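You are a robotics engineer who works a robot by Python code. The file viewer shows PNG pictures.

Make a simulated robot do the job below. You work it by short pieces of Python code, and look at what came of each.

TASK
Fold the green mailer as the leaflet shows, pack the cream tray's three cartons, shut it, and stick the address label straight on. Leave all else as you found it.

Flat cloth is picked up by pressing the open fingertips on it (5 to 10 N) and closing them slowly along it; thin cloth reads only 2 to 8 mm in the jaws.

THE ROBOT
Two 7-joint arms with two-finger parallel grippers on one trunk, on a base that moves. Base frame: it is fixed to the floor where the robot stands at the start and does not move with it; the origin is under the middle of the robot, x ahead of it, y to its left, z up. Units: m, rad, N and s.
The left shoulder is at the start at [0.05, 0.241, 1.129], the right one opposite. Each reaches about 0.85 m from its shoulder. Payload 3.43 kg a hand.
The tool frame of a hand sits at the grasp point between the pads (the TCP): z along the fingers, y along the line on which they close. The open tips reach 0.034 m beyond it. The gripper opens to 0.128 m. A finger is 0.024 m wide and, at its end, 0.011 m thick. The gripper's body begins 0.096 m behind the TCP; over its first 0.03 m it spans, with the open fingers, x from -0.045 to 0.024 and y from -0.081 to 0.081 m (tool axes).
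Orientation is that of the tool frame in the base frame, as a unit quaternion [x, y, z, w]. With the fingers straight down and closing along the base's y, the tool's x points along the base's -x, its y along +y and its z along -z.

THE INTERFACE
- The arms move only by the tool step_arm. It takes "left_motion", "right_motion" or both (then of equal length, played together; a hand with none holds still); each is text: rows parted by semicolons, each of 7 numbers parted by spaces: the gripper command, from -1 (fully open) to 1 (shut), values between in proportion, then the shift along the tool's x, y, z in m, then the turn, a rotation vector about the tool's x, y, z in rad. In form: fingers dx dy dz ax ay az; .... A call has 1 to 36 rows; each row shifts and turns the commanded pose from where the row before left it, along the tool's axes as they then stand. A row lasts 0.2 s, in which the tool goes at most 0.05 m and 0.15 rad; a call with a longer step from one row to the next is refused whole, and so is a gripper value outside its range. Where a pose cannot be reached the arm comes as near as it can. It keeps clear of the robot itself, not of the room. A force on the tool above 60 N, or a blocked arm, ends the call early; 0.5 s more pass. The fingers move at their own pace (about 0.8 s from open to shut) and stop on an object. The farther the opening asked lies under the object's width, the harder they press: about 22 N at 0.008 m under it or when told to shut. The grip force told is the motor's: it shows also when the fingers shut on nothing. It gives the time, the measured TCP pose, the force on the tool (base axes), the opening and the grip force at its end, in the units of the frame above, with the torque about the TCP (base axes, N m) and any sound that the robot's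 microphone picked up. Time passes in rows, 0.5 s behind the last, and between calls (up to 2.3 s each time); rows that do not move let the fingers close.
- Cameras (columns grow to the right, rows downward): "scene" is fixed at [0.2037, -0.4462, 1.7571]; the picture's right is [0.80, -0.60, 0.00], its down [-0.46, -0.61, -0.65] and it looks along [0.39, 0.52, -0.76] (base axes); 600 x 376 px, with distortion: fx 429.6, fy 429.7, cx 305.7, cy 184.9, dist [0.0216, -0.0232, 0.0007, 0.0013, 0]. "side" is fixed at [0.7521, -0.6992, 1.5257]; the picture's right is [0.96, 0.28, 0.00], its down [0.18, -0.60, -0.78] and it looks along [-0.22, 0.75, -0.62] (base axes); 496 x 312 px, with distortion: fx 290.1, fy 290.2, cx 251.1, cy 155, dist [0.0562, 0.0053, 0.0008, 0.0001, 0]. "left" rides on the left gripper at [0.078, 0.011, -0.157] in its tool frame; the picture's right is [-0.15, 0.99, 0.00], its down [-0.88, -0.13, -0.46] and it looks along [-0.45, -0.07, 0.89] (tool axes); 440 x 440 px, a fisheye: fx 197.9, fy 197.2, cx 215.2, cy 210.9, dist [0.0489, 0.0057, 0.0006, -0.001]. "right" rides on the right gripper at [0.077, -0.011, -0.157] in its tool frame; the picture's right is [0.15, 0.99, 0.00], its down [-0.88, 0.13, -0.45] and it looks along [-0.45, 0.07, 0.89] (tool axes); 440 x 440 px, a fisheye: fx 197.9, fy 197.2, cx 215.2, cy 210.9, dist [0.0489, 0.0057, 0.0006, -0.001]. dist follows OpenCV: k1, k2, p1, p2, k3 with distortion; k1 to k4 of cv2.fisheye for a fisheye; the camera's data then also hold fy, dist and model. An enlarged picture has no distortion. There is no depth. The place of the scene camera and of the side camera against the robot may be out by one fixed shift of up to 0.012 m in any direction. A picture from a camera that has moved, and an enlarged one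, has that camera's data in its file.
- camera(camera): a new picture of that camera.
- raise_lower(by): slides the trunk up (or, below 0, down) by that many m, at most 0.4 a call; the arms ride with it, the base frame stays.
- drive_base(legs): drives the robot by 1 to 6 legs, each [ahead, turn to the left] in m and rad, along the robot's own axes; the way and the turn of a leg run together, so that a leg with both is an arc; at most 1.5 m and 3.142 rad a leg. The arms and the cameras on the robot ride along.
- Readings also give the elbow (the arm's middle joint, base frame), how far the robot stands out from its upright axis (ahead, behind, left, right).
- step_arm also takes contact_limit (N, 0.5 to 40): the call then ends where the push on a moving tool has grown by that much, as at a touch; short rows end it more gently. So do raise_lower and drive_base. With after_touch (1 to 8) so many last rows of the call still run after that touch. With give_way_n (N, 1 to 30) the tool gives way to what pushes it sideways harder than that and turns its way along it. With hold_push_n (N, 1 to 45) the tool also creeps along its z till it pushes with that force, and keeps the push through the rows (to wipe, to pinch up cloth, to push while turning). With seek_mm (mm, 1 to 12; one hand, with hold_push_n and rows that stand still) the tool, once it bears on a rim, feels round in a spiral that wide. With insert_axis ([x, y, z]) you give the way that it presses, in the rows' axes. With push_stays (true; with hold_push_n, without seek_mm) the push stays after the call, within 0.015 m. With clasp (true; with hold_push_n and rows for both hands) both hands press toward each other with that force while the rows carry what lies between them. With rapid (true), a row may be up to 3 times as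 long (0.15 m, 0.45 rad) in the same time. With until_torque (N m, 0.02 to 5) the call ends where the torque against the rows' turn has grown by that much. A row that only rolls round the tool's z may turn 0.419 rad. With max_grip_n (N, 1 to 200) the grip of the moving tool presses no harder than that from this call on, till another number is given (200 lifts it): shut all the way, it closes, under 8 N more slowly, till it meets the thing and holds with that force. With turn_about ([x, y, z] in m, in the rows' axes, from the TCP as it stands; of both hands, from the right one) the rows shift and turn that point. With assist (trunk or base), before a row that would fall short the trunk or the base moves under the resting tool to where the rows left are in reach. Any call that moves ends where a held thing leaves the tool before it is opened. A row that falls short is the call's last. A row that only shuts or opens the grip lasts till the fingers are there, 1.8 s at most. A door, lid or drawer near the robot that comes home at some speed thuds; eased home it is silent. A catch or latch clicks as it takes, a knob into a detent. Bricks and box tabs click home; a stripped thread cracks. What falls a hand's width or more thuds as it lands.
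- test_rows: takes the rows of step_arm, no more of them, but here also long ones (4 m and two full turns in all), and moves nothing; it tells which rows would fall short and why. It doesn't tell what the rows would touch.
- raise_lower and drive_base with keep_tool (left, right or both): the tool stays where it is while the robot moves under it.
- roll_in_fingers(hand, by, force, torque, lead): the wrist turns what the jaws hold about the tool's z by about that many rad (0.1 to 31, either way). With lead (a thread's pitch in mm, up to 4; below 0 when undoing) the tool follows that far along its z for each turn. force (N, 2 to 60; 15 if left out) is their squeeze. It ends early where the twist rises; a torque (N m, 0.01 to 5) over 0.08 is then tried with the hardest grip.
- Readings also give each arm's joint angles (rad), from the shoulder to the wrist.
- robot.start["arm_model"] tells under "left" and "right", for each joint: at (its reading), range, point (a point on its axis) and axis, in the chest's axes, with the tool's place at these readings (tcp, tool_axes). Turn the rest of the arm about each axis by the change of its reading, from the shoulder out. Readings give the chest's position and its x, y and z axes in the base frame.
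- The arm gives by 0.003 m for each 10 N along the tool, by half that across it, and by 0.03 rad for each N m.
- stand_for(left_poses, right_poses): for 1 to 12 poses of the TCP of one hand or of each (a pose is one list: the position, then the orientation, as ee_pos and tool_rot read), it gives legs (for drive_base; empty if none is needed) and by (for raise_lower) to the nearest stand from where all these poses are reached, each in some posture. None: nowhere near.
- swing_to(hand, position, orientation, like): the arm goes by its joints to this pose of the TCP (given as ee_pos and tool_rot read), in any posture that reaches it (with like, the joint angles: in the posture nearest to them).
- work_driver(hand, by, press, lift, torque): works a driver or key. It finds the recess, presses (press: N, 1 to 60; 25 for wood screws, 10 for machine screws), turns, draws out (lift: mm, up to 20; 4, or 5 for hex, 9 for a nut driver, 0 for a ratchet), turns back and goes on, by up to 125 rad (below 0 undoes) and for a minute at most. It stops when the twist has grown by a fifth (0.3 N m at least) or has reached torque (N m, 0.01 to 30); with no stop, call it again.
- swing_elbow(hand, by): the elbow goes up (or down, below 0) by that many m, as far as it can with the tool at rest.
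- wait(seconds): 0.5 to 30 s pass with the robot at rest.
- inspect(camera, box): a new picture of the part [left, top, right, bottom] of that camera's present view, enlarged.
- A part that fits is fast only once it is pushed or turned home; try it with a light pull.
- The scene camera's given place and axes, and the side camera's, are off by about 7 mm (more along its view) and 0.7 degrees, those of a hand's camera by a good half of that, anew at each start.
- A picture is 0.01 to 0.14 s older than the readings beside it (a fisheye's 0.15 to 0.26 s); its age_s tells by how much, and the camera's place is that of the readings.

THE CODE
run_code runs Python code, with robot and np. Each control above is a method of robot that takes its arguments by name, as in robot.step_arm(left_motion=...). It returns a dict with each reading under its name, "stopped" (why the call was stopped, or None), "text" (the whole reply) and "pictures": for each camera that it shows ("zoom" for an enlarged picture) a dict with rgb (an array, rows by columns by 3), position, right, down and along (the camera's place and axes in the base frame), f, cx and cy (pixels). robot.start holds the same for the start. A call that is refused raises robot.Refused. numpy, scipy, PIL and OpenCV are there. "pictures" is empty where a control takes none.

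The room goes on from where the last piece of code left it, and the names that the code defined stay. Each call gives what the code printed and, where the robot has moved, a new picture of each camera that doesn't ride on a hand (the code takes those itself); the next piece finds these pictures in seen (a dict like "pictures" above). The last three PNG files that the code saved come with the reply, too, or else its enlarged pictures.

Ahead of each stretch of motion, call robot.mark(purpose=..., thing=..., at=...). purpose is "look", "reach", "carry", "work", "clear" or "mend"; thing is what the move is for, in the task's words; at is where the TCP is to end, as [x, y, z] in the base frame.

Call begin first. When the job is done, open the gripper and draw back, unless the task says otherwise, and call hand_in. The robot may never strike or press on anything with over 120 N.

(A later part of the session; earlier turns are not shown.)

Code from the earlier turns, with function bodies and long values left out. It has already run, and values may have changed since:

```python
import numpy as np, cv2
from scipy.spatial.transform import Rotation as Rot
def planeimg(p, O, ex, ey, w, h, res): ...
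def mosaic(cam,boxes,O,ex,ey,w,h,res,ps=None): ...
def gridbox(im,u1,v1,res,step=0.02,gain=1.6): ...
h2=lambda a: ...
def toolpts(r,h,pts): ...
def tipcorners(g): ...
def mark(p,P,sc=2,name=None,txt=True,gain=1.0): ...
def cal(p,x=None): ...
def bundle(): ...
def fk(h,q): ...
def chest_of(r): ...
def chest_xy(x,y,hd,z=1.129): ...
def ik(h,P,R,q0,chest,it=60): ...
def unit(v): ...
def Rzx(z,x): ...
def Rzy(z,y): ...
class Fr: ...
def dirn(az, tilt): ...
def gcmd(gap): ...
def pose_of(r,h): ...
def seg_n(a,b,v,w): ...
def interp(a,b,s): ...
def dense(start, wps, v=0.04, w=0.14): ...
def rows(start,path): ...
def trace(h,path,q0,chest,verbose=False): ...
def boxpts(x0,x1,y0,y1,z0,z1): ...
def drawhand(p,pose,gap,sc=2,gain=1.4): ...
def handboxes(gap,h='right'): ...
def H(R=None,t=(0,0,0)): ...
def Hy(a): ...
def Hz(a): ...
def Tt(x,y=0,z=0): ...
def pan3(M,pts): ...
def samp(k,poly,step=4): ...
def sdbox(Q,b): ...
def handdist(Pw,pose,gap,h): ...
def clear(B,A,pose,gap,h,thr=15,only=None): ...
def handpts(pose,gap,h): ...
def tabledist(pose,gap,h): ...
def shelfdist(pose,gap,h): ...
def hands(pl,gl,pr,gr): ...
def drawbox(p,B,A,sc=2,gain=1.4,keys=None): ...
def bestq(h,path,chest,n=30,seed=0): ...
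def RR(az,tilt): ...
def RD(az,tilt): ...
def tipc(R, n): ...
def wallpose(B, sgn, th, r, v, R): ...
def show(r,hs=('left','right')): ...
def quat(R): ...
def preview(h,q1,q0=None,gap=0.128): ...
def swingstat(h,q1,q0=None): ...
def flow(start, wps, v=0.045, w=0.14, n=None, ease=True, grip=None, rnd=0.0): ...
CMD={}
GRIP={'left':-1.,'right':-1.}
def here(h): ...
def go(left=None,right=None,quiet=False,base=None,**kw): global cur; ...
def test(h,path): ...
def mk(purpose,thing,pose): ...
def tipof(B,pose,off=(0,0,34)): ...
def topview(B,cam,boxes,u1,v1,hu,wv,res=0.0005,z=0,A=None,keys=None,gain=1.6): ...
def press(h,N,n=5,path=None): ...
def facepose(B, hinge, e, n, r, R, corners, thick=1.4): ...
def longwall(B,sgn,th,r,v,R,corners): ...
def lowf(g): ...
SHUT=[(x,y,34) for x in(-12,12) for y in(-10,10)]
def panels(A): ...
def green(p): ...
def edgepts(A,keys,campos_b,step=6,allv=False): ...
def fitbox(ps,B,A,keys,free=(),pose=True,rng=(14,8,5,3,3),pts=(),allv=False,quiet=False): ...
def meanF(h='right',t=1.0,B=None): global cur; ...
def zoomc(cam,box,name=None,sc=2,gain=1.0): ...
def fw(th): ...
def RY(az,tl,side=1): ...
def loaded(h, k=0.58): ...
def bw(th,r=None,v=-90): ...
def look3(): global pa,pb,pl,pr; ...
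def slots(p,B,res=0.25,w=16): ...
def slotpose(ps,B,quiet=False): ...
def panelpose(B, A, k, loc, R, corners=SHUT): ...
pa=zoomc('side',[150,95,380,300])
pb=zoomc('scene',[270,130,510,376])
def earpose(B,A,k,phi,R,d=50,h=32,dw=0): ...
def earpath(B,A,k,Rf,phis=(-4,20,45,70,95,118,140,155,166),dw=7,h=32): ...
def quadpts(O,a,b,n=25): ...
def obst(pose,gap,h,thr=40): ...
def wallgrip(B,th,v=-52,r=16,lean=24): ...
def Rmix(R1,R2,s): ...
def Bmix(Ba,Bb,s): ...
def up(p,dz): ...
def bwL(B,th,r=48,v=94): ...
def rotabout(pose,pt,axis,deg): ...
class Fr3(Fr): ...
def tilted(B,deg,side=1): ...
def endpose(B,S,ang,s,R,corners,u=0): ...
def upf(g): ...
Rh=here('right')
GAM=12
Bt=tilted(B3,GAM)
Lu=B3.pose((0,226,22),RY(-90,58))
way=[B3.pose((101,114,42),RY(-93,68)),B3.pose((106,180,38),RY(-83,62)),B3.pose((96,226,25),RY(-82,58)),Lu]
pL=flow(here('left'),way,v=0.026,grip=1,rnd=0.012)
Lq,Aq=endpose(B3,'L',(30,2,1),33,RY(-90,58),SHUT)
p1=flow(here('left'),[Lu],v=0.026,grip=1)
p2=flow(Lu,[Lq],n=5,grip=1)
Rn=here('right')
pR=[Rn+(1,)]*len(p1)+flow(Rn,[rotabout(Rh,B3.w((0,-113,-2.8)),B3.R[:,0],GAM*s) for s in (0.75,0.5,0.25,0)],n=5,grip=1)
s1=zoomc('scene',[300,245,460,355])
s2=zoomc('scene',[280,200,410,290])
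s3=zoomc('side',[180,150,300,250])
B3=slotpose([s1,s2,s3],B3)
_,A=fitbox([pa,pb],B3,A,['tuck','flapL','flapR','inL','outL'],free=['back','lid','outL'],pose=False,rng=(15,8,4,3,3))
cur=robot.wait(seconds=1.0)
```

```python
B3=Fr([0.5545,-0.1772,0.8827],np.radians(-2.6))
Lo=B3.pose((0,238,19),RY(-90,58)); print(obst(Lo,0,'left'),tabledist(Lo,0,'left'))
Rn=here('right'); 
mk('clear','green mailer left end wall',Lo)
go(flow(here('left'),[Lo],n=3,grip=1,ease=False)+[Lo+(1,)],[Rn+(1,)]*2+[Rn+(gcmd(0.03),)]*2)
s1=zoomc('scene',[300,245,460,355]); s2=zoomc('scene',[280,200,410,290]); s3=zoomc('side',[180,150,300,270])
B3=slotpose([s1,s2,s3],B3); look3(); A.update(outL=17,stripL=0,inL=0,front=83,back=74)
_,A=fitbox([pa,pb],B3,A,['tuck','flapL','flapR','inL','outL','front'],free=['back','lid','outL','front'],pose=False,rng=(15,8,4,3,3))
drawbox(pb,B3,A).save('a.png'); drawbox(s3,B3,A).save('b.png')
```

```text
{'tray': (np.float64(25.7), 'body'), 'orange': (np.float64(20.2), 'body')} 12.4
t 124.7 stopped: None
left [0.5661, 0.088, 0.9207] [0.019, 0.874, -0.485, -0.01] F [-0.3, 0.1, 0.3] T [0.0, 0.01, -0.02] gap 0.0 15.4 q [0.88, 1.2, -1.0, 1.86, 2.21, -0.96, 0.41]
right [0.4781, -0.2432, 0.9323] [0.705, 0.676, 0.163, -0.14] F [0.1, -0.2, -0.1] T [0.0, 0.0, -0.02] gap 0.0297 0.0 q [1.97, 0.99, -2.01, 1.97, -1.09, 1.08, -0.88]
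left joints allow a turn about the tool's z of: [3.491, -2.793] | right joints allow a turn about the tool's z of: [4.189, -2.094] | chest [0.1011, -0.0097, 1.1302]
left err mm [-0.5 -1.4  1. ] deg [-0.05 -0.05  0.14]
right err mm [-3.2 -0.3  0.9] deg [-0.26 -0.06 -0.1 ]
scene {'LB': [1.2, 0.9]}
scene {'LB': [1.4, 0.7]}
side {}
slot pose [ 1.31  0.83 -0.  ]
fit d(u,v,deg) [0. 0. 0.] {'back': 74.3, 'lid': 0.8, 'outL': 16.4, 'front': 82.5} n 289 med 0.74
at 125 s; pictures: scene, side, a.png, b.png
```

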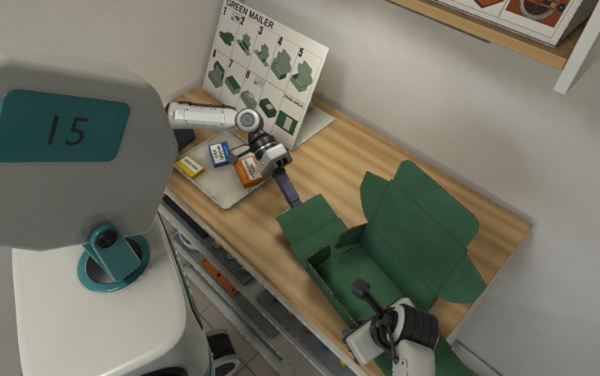

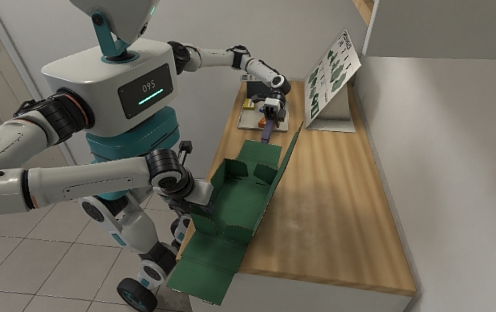

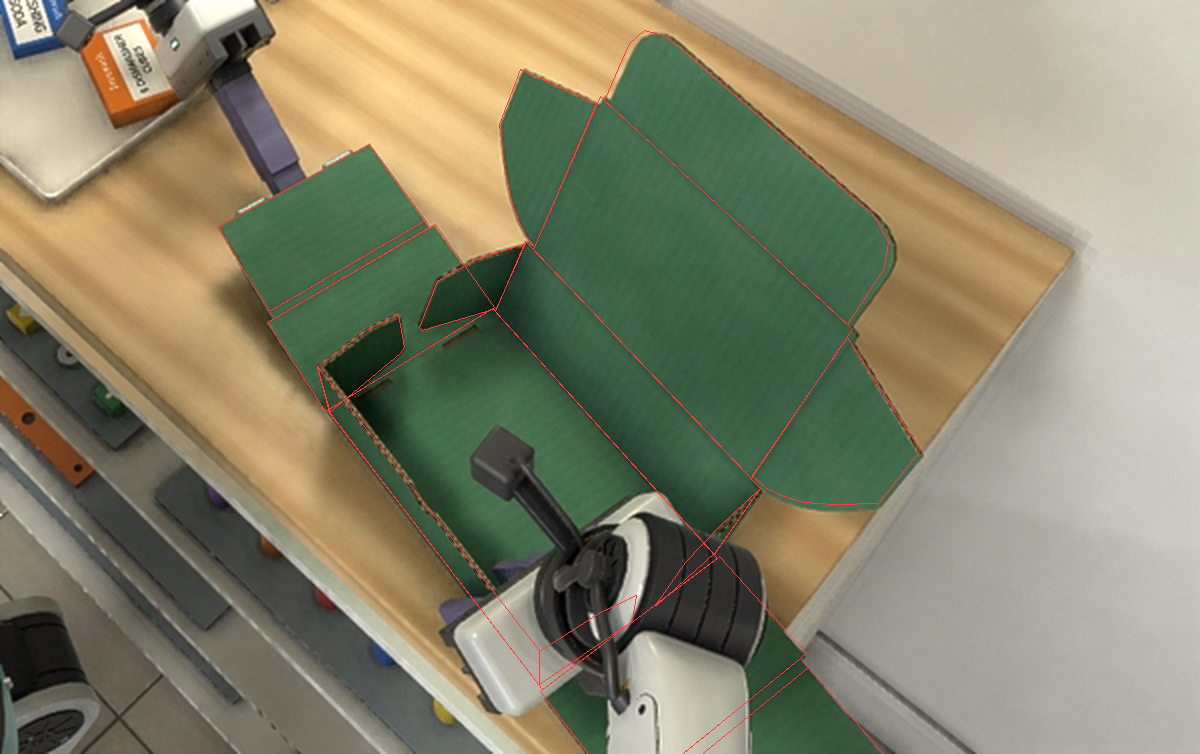

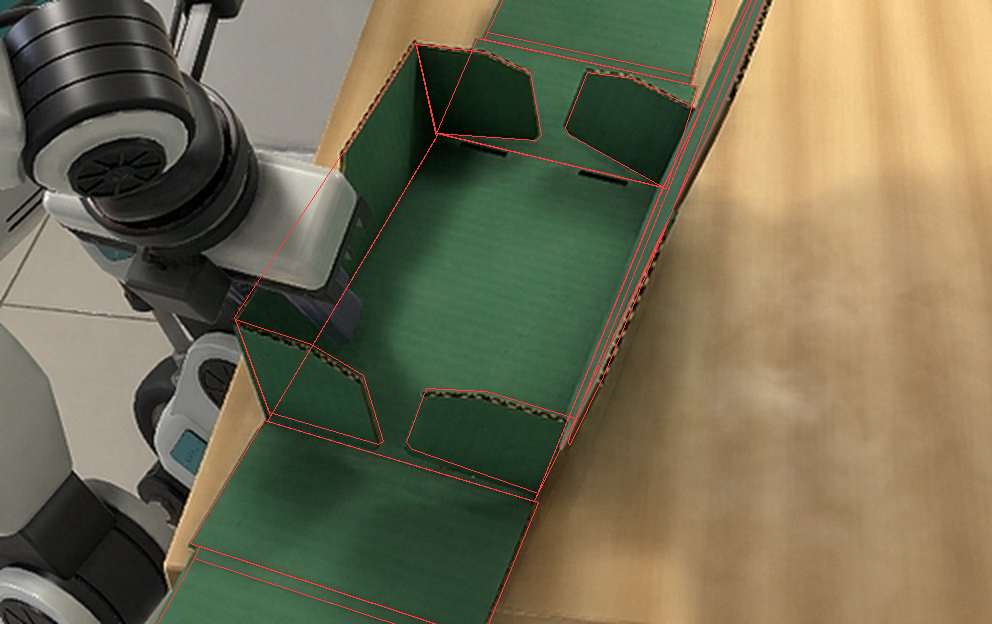

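```python
Rn=here('right'); RE=RD(0,38)
E0=B3.pose((19,-112,30),RE); Epre=(E0[0]-E0[1][:,2]*0.085,E0[1])
w=(Rn[0]-Rn[1][:,2]*0.078,Rn[1])
GE=gcmd(0.040)
pR=flow(Rn,[w,(Epre[0]*0.6+w[0]*0.4+[0,0,0.012],Rmix(w[1],Epre[1],0.6)),Epre,E0],v=0.03,rnd=0.012,grip=GE)
for p in pR: print(tipof(B3,p),clear(B3,A,p,.04,'right',thr=14))
print(len(pR))
if test('right',pR):
    mk('reach','green mailer right ears',E0); go(right=pR+[pR[-1]])
    s1=zoomc('scene',[300,245,460,355]); s2=zoomc('scene',[280,200,410,290]); s3=zoomc('side',[180,150,300,270]); pr=zoomc('right',[110,100,320,300])
    B3=slotpose([s1,s2,s3,pr],B3); print(tipof(B3,here('right')))
    drawbox(s3,B3,A).save('b.png'); drawbox(pr,B3,A).save('a.png')
```

```text
[-74.2 -62.1  32. ] {'front': (np.float64(13.1), 'tip-')}
[-74.9 -74.4  58.6] {'front': (np.float64(13.1), 'tip-')}
[-75.3 -86.2  83.9] {}
[-73.8 -90.8  90.3] {}
[-71.3 -93.4  91.4] {}
[-68.7 -95.9  92.7] {}
[-65.8 -98.4  94.1] {}
[ -62.8 -100.7   95.7] {}
[ -59.6 -102.8   97.6] {}
[ -56.3 -104.8   99.6] {}
[ -52.8 -106.6  101.7] {}
[ -49.3 -108.1  101.3] {}
[ -45.8 -109.4  100.1] {}
[ -42.2 -110.5   99.1] {}
[ -38.8 -111.3   98.2] {}
[ -35.3 -111.8   97.4] {}
[ -26.1 -112.    87.7] {}
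[  -8.  -112.    64.6] {}
[  10.  -112.    41.5] {'earBR': (np.float64(12.7), 'tip-')}
[  19. -112.   30.] {'earBR': (np.float64(12.7), 'tip-')}
20
right 20 rows: every row is in reach
t 129.2 stopped: None
right [0.5499, -0.2882, 0.9386] [0.02, 0.946, -0.006, 0.324] F [0.3, 0.2, 0.6] T [0.01, 0.02, 0.0] gap 0.0394 0.0 q [1.99, 0.96, -2.07, 2.26, -2.15, 1.07, -1.78]
right joints allow a turn about the tool's z of: [5.061, -1.396] | chest [0.1017, -0.0093, 1.1343]
right err mm [ 1.1  0.  -0.9] deg [0.1  0.19 0.21]
scene {'LF': [-0.6, -2.4], 'LB': [0.4, -2.4]}
scene {'LF': [-0.5, -2.6], 'LB': [0.1, -2.5]}
side {}
right {}
slot pose [-0.1  -2.47  0.03]
[  20.  -109.3   29. ]
at 129 s; pictures: scene, side, b.png, a.png
```

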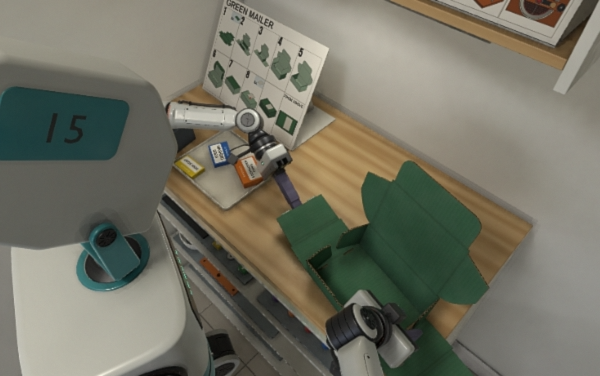

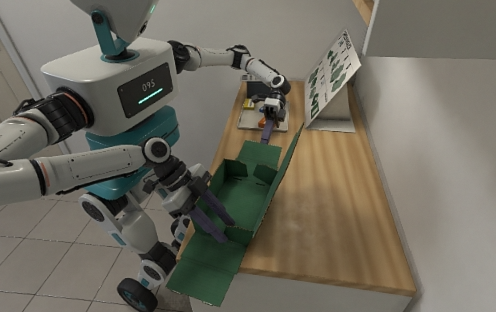

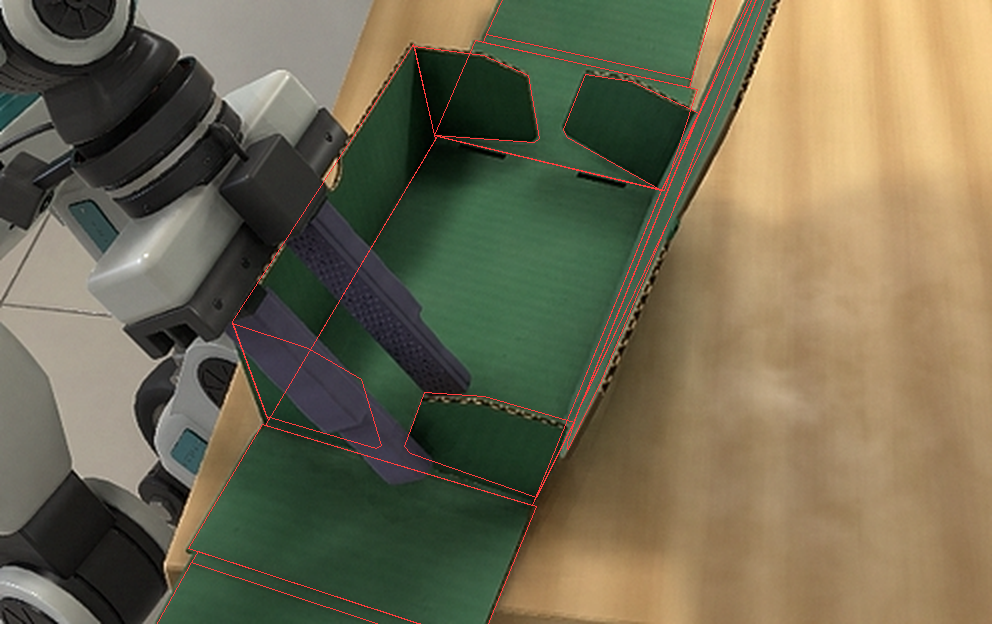

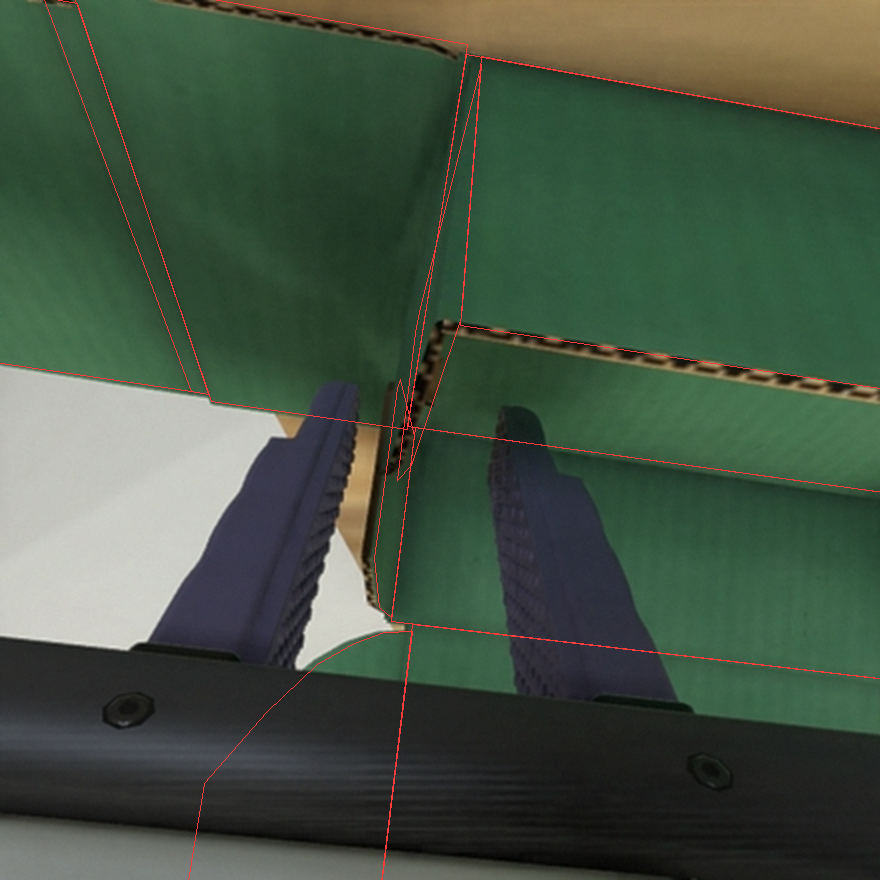

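```python
E1=B3.pose((19,-111.5,30),RE); E2=B3.pose((16,-111.5,10),RE)
mk('work','green mailer right ears',E2)
go(right=[E1+(GE,),E1+(1,),E1+(1,)],max_grip_n=8)
go(right=flow(here('right'),[E2],v=0.005,grip=1)+[E2+(1,)]*2); print(np.array(cur['right_mean force'])@B3.R,tipof(B3,here('right')))
s1=zoomc('scene',[300,245,460,355]); s2=zoomc('scene',[280,200,410,290]); s3=zoomc('side',[180,150,300,270]); look3()
B3=slotpose([s1,s2,s3],B3); A.update(front=89,back=89,earFR=90,earBR=90)
_,A=fitbox([pa,pb],B3,A,['tuck','flapL','flapR','inL','outL','front'],free=['back','lid','outL','front'],pose=False,rng=(15,8,4,3,3))
drawbox(pb,B3,A).save('a.png'); drawbox(s3,B3,A).save('b.png')
```

```text
t 132.6 stopped: None
right [0.5479, -0.2911, 0.9391] [0.023, 0.946, -0.007, 0.324] F [0.1, -0.7, -0.5] T [0.02, 0.0, 0.01] gap 0.0025 8.9 q [1.99, 0.96, -2.07, 2.26, -2.15, 1.08, -1.78]
right joints allow a turn about the tool's z of: [5.061, -1.396] | chest [0.1017, -0.0093, 1.1343]
right err mm [-0.8 -0.9 -0.4] deg [ 0.1   0.19 -0.18]
t 134.1 stopped: None
right [0.5484, -0.2876, 0.9245] [0.02, 0.944, -0.008, 0.33] F [1.6, -0.1, 7.7] T [0.13, 0.07, 0.04] gap 0.0027 8.3 q [1.94, 0.96, -2.09, 2.27, -2.23, 1.07, -1.74]
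right joints allow a turn about the tool's z of: [5.061, -1.571] | chest [0.1014, -0.0091, 1.1343]
right err mm [2.7 2.5 5. ] deg [-0.13 -0.53  0.1 ]
[ 0.77890723 -1.29638093  7.09      ] [  18.8 -108.9   15.2]
scene {'LB': [-3.1, 1.3]}
scene {'LB': [-3.0, 1.1]}
side {'LF': [-3.9, 1.1]}
slot pose [-3.19  1.13  0.08]
fit d(u,v,deg) [0. 0. 0.] {'back': 83.3, 'lid': -0.6, 'outL': 16.3, 'front': 88.6} n 308 med 1.42
at 134 s; pictures: scene, side, a.png, b.png
```

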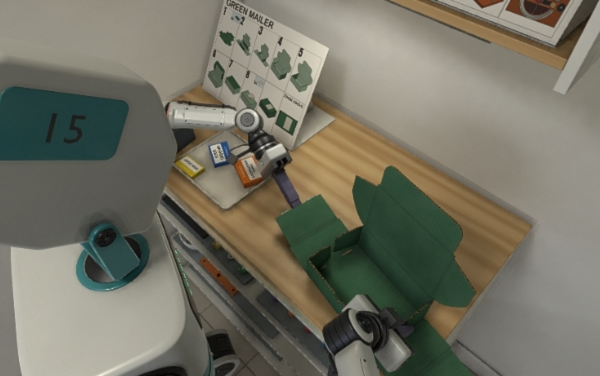

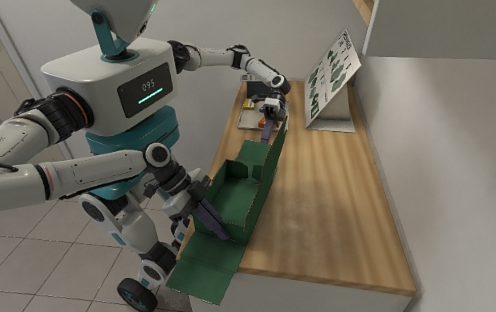

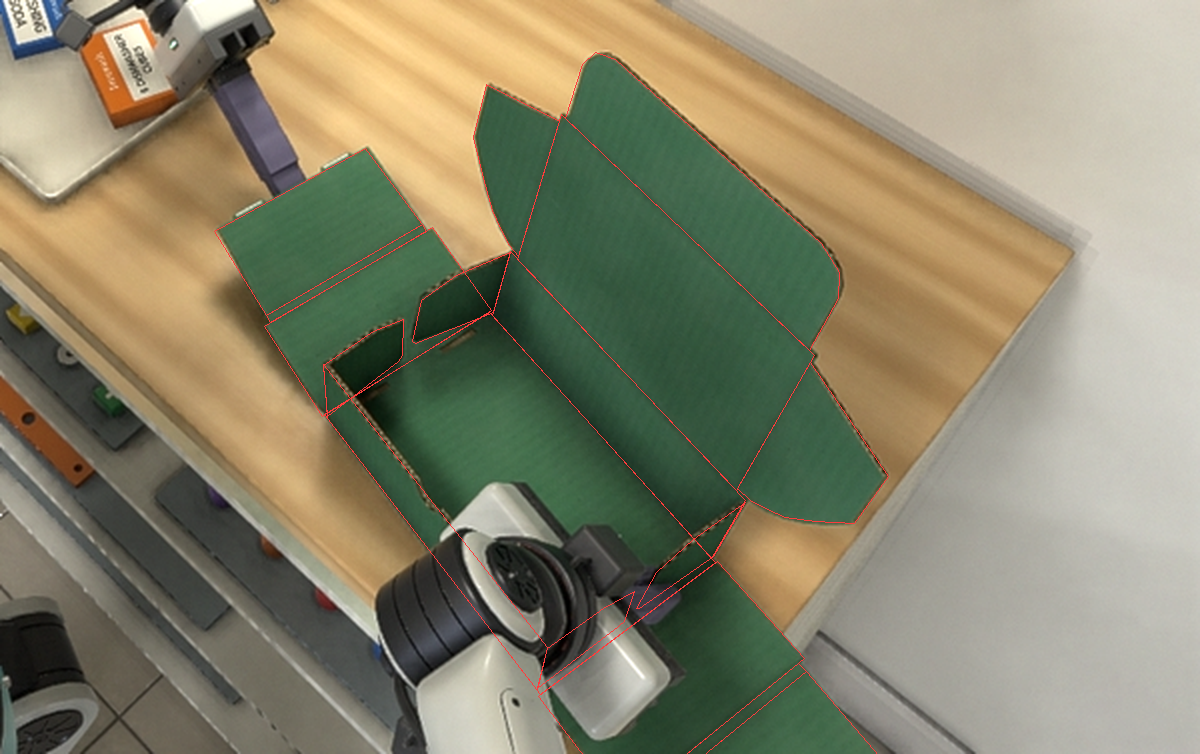

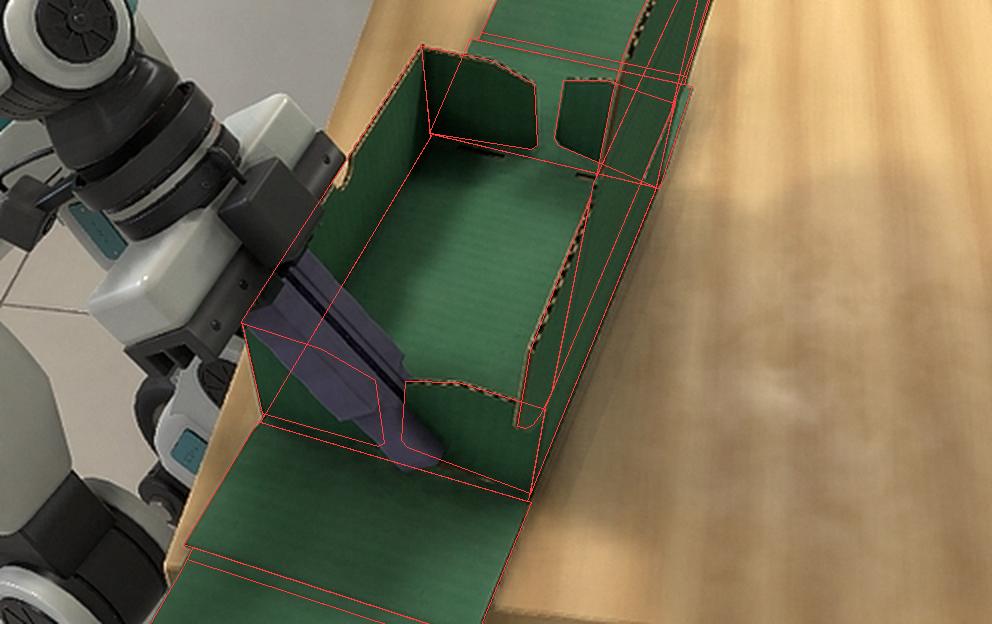

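```python
c=CMD['right']; tg=(c[0]+B3.R@np.array([-0.005,0,-0.009]),c[1]); mk('work','green mailer right ears',tg)
go(right=flow(c,[tg],n=3,ease=False,grip=1)+[tg+(1,)]*2,base={'right':c}); print(np.array(cur['right_mean force'])@B3.R,tipof(B3,here('right')))
s1=zoomc('scene',[300,245,460,355]); s2=zoomc('scene',[280,200,410,290]); s3=zoomc('side',[180,150,300,270]); look3()
B3=slotpose([s1,s2,s3],B3)
_,A=fitbox([pa,pb],B3,A,['tuck','flapL','flapR','inL','outL','front'],free=['back','lid','outL','front'],pose=False,rng=(15,8,4,3,3))
drawbox(s2,B3,A).save('a.png'); drawbox(s3,B3,A).save('b.png')
```

```text
t 135.2 stopped: None
right [0.5445, -0.2876, 0.9174] [0.02, 0.943, -0.009, 0.331] F [3.7, -1.4, 10.4] T [0.12, 0.13, -0.06] gap 0.0027 8.9 q [1.92, 0.96, -2.09, 2.28, -2.27, 1.08, -1.71]
right joints allow a turn about the tool's z of: [5.061, -1.571] | chest [0.1015, -0.009, 1.1343]
right err mm [3.8 2.2 6.9] deg [-0.24 -0.68  0.07]
[ 3.86814309 -0.79244498  9.57      ] [  18.  -110.3    8.2]
scene {'LB': [-0.9, 0.4]}
scene {'LB': [-1.1, 0.3]}
side {'LF': [-1.6, 1.5]}
slot pose [-2.66  0.89 -0.78]
fit d(u,v,deg) [0. 0. 0.] {'back': 85.3, 'lid': 3.0, 'outL': 16.2, 'front': 90.6} n 298 med 1.21
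at 135 s; pictures: scene, side, a.png, b.png
```

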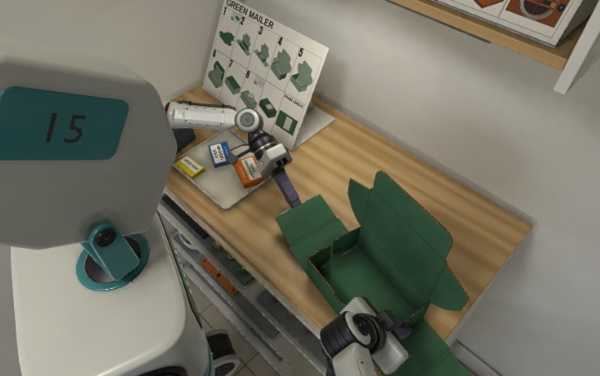

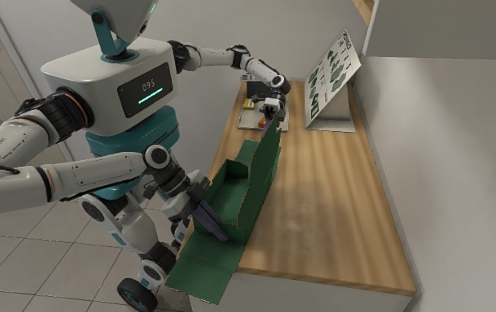

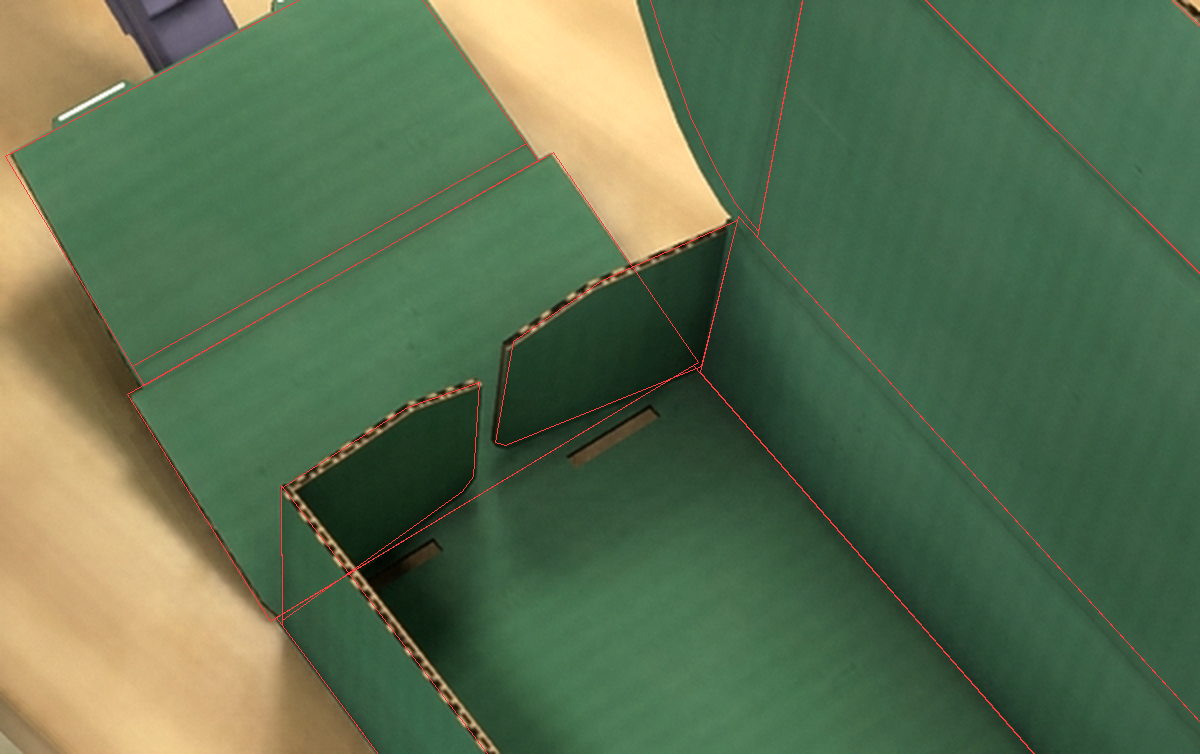

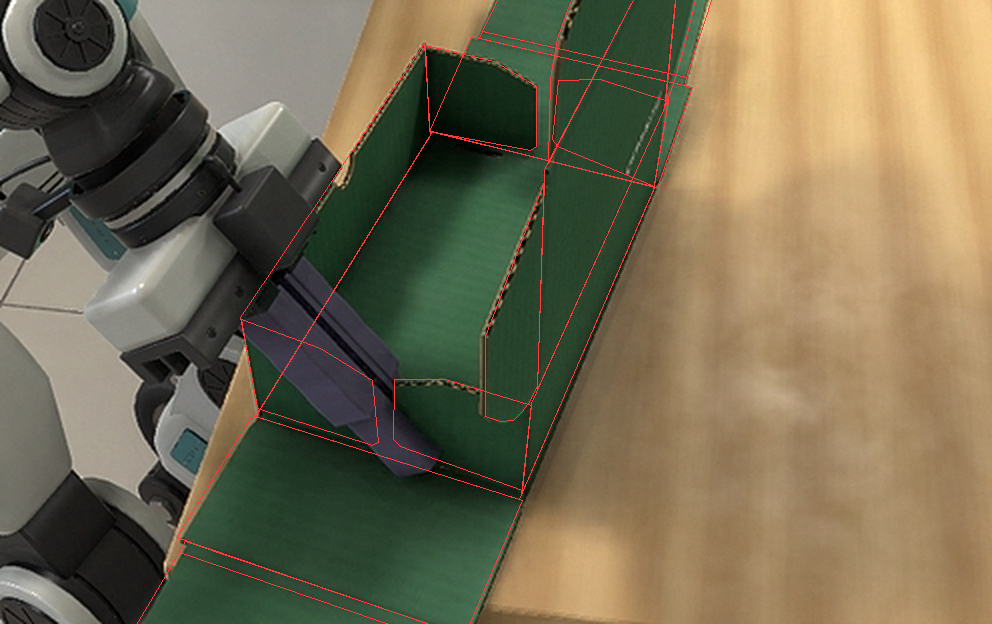

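```python
B3=Fr(B3.w((1.3,-0.3,0)),B3.a+np.radians(0.6)); A.update(back=87,front=90,lid=0)
GW=40
def upc(g): return [(x,-g/2-y,34) for x in(-12,12) for y in(0,9)]
def outer_v(B,p,g,sg=1): return tipof(B,p,(0,g/2,34))
K=[endpose(B3,'L',(30,2,1),35,RY(-90,58),SHUT),endpose(B3,'L',(52,7,4),35,RY(-90,58),SHUT),endpose(B3,'L',(75,13,9),40,RY(-90,56),upc(GW)),endpose(B3,'L',(90,18,13),34,RY(-90,50),upc(GW))]
for i,(p,Aq) in enumerate(K): print(tipof(B3,p,(0,-GW/2*(i>1),34)),outer_v(B3,p,GW),clear(B3,{**A,**Aq},p,GW/1000*(i>1),'left'),obst(p,.04,'left'))
pL=flow(here('left'),[k[0] for k in K],v=0.016,grip=1,rnd=0.006); n=len(pL)
i0=next(i for i,p in enumerate(pL) if tipof(B3,p)[2]>72); pL=[(p[0],p[1],1 if i<i0 else gcmd(GW/1000)) for i,p in enumerate(pL)]; print(n,i0)
if test('left',pL):
    mk('work','green mailer right ears',here('right')); go(right=[here('right')+(1,)],max_grip_n=200)
    mk('work','green mailer left end wall',pL[-1]); go(left=pL+[pL[-1]]*2); print(np.array(cur['left_mean force'])@B3.R); show(cur,['right'])
    A.update(K[-1][1]); s2=zoomc('scene',[270,180,410,290]); s3=zoomc('side',[190,130,300,230]); pl=zoomc('left',[90,70,350,300])
    drawbox(s2,B3,A).save('a.png'); drawbox(s3,B3,A).save('b.png'); drawbox(pl,B3,A).save('c.png')
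```

```text
[  0.  217.8  48.3] [  0.  228.4  31.3] {'inL': (np.float64(-0.6), 'tip-')} {}
[  0.  184.2  84.3] [  0.  194.8  67.3] {'inL': (np.float64(-0.3), 'tip-')} {}
[ -0.  133.9 109.2] [  0.  156.2  76. ] {'inL': (np.float64(0.5), 'tip-')} {}
[  0.   99.3 103.6] [  0. 125.  73.] {'earBL': (np.float64(13.2), 'tip+'), 'outL': (np.float64(11.0), 'tip+'), 'stripL': (np.float64(11.0), 'tip+'), 'inL': (np.float64(0.5), 'tip-')} {}
11 4
left 11 rows: every row is in reach
t 135.9 stopped: None
right [0.5444, -0.2878, 0.9174] [0.022, 0.943, -0.008, 0.331] F [3.3, -1.1, 9.4] T [-0.03, 0.01, -0.12] gap 0.0027 22.5 q [1.92, 0.96, -2.09, 2.28, -2.27, 1.07, -1.71]
right joints allow a turn about the tool's z of: [5.061, -1.571] | chest [0.1015, -0.0089, 1.1343]
right err mm [-0.1 -0.2  0. ] deg [ 0.18 -0.   -0.18]
t 138.6 stopped: None
left [0.5573, -0.0375, 0.9929] [0.019, 0.905, -0.424, -0.009] F [0.5, 3.8, 0.0] T [0.01, 0.03, 0.05] gap 0.0396 0.0 q [1.27, 0.86, -1.15, 1.92, 1.84, -1.02, 1.07]
left joints allow a turn about the tool's z of: [4.014, -1.92] | chest [0.1014, -0.0092, 1.1285]
left err mm [-0.3  1.5  0.1] deg [-0.21  0.02  0.27]
[0.95885302 2.61761359 0.56      ]
t 138.6 stopped: None
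right [0.5419, -0.2878, 0.9168] [0.02, 0.943, -0.006, 0.333] F [1.2, -2.6, 9.5] T [0.18, 0.12, 0.09] gap 0.0028 22.2 q [1.96, 0.96, -2.11, 2.29, -2.26, 1.06, -1.71]
left joints allow a turn about the tool's z of: [4.014, -1.92] | chest [0.1014, -0.0092, 1.1285]
at 139 s; pictures: scene, side, a.png, b.png, c.png
```

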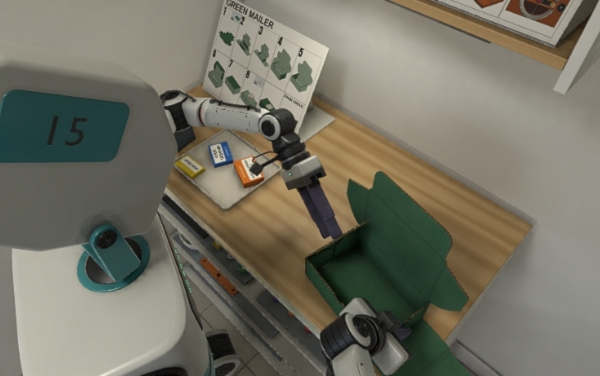

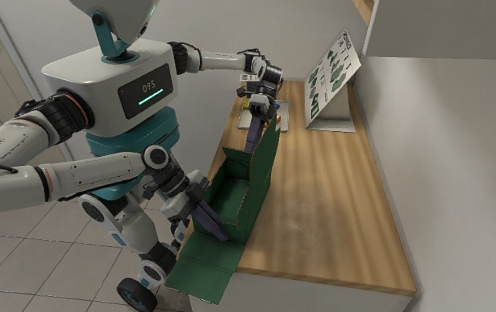

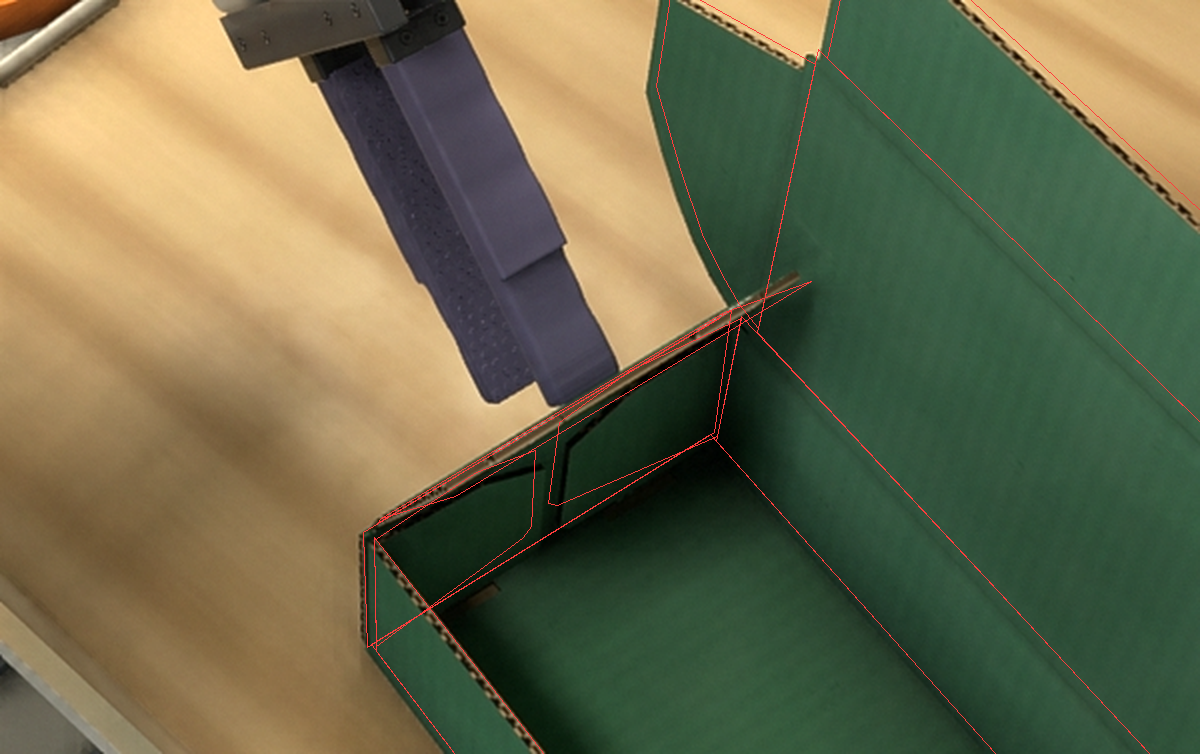

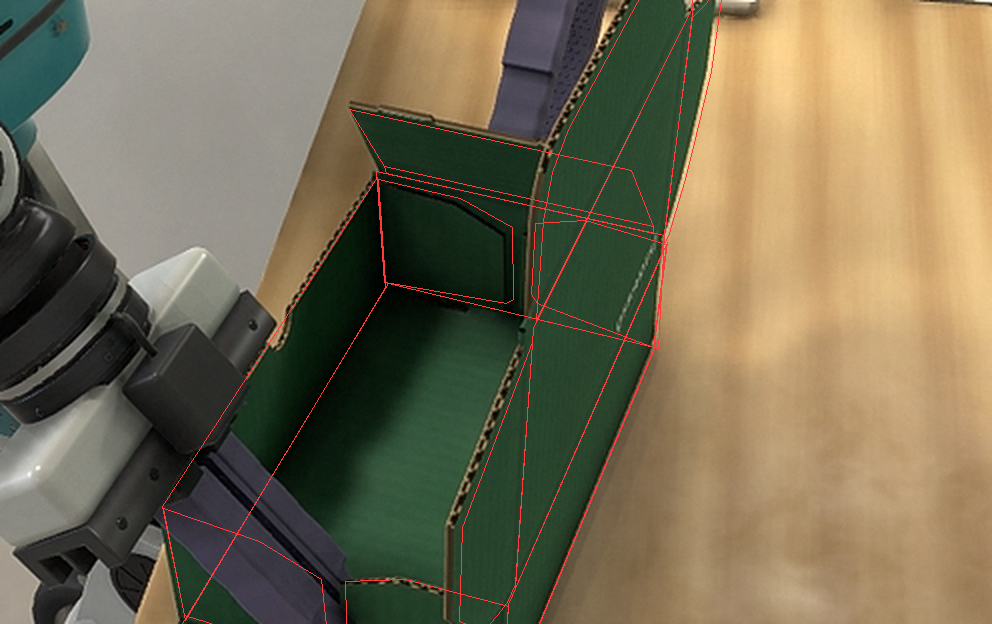

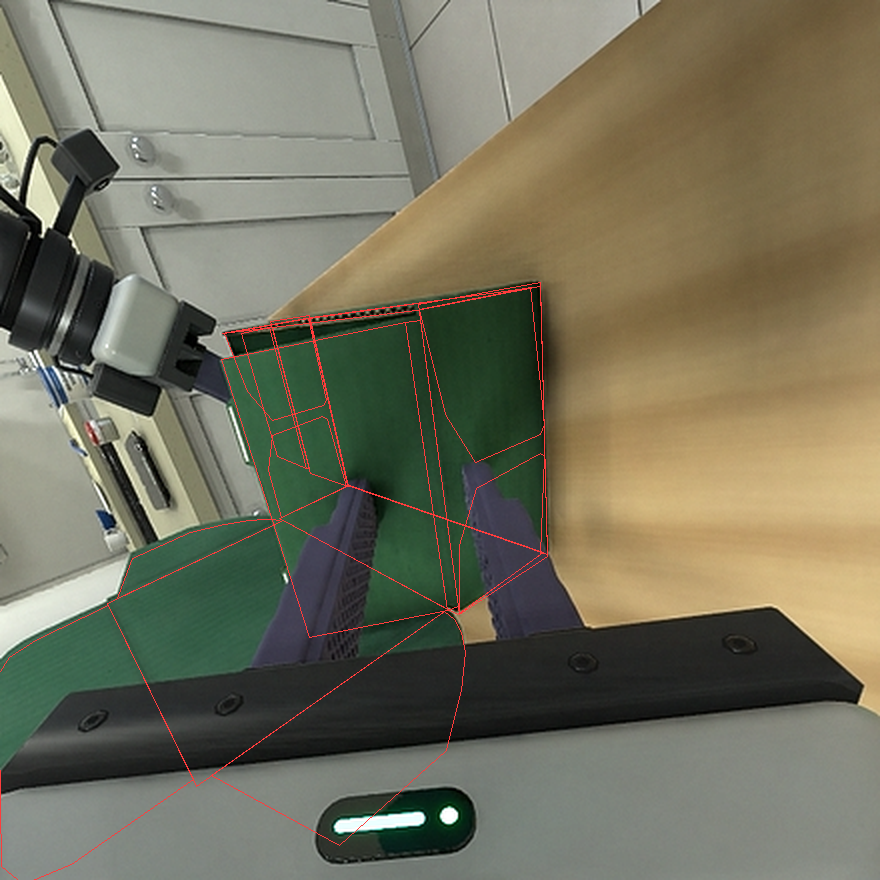

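```python
import inspect as _ins, glob, os
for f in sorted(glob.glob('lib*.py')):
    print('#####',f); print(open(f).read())
```

```text
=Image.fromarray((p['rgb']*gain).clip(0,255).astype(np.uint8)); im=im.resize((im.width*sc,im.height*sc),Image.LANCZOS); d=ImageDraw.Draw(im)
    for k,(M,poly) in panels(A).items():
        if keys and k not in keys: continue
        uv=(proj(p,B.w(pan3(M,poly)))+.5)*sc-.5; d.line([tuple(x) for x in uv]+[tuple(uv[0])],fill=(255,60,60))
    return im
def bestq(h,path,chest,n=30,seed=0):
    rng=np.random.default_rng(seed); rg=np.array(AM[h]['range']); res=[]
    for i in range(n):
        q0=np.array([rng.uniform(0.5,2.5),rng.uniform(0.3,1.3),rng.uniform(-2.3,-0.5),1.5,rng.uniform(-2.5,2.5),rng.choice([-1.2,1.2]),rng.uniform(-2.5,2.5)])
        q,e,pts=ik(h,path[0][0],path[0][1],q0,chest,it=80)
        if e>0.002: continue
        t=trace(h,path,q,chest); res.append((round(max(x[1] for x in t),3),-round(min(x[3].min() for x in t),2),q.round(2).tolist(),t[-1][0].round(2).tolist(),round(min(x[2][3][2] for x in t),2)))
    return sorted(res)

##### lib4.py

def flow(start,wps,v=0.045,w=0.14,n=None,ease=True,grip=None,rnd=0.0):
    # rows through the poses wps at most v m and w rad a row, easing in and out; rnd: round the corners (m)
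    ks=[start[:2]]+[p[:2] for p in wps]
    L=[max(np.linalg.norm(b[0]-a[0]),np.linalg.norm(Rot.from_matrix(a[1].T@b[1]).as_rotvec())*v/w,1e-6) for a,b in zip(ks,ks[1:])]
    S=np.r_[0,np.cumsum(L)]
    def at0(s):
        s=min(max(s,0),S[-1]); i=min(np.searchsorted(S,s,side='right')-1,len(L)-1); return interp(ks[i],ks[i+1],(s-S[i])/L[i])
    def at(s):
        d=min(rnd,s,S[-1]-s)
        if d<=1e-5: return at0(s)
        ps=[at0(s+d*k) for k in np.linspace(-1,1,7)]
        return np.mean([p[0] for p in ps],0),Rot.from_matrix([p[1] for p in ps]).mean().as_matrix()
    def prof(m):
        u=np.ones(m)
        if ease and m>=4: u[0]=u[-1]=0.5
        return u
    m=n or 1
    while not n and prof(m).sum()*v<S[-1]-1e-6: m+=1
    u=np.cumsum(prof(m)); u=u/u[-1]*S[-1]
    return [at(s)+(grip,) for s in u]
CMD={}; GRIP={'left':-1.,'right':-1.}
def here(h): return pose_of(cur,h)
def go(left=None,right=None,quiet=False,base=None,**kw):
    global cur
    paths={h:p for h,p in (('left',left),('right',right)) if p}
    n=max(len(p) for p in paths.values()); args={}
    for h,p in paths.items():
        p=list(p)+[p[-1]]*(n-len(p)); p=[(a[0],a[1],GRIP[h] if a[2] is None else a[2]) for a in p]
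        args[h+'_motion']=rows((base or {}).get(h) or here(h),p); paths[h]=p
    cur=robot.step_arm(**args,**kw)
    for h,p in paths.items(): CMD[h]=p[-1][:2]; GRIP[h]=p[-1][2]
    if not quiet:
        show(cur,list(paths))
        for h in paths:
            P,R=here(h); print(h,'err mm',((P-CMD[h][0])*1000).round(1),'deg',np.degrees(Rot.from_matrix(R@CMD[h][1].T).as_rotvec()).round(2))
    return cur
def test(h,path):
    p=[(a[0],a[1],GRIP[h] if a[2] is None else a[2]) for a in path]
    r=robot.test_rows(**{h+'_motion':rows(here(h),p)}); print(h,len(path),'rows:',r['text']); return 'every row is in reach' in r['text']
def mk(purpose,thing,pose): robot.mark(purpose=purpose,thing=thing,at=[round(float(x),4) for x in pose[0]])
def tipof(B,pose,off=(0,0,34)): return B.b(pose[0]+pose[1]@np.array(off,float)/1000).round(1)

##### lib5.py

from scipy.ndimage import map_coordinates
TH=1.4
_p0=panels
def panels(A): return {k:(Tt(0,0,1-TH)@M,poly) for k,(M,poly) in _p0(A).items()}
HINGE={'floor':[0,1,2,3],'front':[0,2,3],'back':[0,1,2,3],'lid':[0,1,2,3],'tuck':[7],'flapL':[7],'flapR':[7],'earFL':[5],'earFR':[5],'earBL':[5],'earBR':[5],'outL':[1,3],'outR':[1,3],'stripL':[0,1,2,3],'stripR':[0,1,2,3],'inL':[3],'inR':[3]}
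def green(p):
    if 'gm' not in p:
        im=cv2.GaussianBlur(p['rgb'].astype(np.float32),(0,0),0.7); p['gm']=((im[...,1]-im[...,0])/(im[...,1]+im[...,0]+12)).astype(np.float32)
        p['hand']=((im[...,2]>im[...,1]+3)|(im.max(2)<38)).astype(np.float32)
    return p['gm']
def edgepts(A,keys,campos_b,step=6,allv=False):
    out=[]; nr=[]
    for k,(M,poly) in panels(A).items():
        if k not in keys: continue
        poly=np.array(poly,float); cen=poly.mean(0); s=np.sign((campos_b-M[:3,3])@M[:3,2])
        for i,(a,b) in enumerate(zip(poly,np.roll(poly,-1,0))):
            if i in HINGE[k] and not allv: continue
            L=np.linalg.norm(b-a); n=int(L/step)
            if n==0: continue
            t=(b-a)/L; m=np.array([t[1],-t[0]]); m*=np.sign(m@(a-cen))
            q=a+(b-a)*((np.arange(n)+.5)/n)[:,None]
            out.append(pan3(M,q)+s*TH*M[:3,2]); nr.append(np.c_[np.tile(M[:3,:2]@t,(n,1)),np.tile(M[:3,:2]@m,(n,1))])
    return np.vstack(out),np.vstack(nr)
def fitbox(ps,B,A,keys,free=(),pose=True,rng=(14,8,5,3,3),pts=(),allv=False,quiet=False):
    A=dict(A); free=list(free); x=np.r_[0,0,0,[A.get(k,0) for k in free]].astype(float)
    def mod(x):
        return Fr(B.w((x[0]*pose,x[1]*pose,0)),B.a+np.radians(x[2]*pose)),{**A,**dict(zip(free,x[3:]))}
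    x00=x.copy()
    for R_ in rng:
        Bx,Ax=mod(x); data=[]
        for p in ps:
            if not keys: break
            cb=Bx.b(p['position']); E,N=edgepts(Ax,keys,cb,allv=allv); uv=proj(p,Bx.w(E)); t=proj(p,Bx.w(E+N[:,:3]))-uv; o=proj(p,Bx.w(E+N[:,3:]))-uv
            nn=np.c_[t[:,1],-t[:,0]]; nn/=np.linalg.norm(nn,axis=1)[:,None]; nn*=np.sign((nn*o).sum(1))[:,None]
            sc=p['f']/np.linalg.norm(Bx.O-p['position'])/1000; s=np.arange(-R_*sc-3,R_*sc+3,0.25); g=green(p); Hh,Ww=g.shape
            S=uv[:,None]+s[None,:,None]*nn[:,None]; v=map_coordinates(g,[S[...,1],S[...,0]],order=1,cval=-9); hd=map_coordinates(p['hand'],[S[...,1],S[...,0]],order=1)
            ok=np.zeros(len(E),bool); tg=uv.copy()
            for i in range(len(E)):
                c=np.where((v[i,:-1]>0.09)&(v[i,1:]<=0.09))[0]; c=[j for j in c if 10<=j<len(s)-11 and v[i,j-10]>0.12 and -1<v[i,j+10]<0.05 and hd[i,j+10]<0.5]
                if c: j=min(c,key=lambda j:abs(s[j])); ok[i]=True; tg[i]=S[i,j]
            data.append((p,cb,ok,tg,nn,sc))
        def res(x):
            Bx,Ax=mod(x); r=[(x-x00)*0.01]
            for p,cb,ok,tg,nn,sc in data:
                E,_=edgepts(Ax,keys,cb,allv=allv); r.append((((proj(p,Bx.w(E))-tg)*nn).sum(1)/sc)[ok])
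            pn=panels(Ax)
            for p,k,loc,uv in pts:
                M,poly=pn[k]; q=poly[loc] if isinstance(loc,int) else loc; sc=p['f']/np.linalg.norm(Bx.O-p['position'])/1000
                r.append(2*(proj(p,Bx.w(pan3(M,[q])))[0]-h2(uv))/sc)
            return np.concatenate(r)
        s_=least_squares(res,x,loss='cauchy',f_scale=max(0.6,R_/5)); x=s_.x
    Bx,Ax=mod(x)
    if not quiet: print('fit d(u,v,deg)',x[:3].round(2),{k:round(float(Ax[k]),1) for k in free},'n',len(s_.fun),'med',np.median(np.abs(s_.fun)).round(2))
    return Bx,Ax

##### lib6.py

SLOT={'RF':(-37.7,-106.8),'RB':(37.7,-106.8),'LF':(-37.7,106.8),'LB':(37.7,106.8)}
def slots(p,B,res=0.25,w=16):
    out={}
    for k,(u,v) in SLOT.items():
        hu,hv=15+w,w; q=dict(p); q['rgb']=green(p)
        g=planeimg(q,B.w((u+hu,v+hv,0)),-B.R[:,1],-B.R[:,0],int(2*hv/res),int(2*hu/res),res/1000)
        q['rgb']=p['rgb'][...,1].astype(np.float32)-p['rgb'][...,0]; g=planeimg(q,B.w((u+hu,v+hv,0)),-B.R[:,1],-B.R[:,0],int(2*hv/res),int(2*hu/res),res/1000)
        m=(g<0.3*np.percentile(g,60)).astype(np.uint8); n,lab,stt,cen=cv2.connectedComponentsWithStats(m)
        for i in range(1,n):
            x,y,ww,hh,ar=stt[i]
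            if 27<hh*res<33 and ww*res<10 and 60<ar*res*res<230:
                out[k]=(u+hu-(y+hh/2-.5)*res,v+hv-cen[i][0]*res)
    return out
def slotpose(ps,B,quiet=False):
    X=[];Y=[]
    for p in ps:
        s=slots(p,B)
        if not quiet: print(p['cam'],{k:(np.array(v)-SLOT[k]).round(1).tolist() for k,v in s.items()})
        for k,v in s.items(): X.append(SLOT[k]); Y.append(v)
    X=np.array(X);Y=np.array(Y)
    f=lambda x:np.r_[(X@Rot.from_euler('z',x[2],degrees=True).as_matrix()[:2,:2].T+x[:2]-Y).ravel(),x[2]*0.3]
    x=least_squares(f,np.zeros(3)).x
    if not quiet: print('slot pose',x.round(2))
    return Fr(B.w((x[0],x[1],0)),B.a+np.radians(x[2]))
at 139 s; pictures: none, as the robot has not moved
```

```python
print(A, B3.O, np.degrees(B3.a), GRIP, SHUT)
for h in ('left','right'): print(h,tipof(B3,here(h)), B3.b(here(h)[0]).round(1), (B3.R.T@here(h)[1]).round(2).tolist(), 'cmd-meas',((CMD[h][0]-here(h)[0])*1000).round(1))
show(cur)
ps_=zoomc('scene',[270,150,470,350]); pd_=zoomc('side',[160,130,340,290]); pl=zoomc('left',[60,40,380,330])
drawbox(ps_,B3,A,None).save('a.png'); drawbox(pd_,B3,A,None).save('b.png'); drawbox(pl,B3,A,None).save('c.png')
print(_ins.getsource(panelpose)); 
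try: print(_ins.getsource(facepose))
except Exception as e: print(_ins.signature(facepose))
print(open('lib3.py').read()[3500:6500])
```

```text
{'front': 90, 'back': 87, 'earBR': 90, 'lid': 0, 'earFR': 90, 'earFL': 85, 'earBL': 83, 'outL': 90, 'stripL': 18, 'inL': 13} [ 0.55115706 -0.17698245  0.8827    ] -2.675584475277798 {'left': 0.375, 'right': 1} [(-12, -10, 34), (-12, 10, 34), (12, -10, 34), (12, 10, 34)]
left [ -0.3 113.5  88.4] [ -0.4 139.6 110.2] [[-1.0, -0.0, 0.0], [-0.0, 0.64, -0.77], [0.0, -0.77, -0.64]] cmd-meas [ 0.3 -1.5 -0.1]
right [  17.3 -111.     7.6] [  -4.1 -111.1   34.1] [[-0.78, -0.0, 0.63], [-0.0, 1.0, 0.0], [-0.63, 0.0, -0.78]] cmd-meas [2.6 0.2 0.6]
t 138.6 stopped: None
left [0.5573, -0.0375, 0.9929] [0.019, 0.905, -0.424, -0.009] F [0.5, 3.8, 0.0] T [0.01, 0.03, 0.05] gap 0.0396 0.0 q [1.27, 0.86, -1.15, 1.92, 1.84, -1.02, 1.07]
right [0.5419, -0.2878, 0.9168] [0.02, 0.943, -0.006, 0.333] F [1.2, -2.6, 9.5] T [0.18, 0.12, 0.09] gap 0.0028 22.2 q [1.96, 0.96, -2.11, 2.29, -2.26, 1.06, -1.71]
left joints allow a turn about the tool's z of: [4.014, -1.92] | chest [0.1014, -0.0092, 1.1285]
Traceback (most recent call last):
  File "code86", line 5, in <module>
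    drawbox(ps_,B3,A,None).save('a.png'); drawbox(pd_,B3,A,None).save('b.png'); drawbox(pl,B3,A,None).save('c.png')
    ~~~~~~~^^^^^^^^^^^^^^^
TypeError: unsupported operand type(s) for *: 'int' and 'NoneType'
at 139 s; pictures: 343_zoom.png, 344_zoom.png, 345_zoom.png
```

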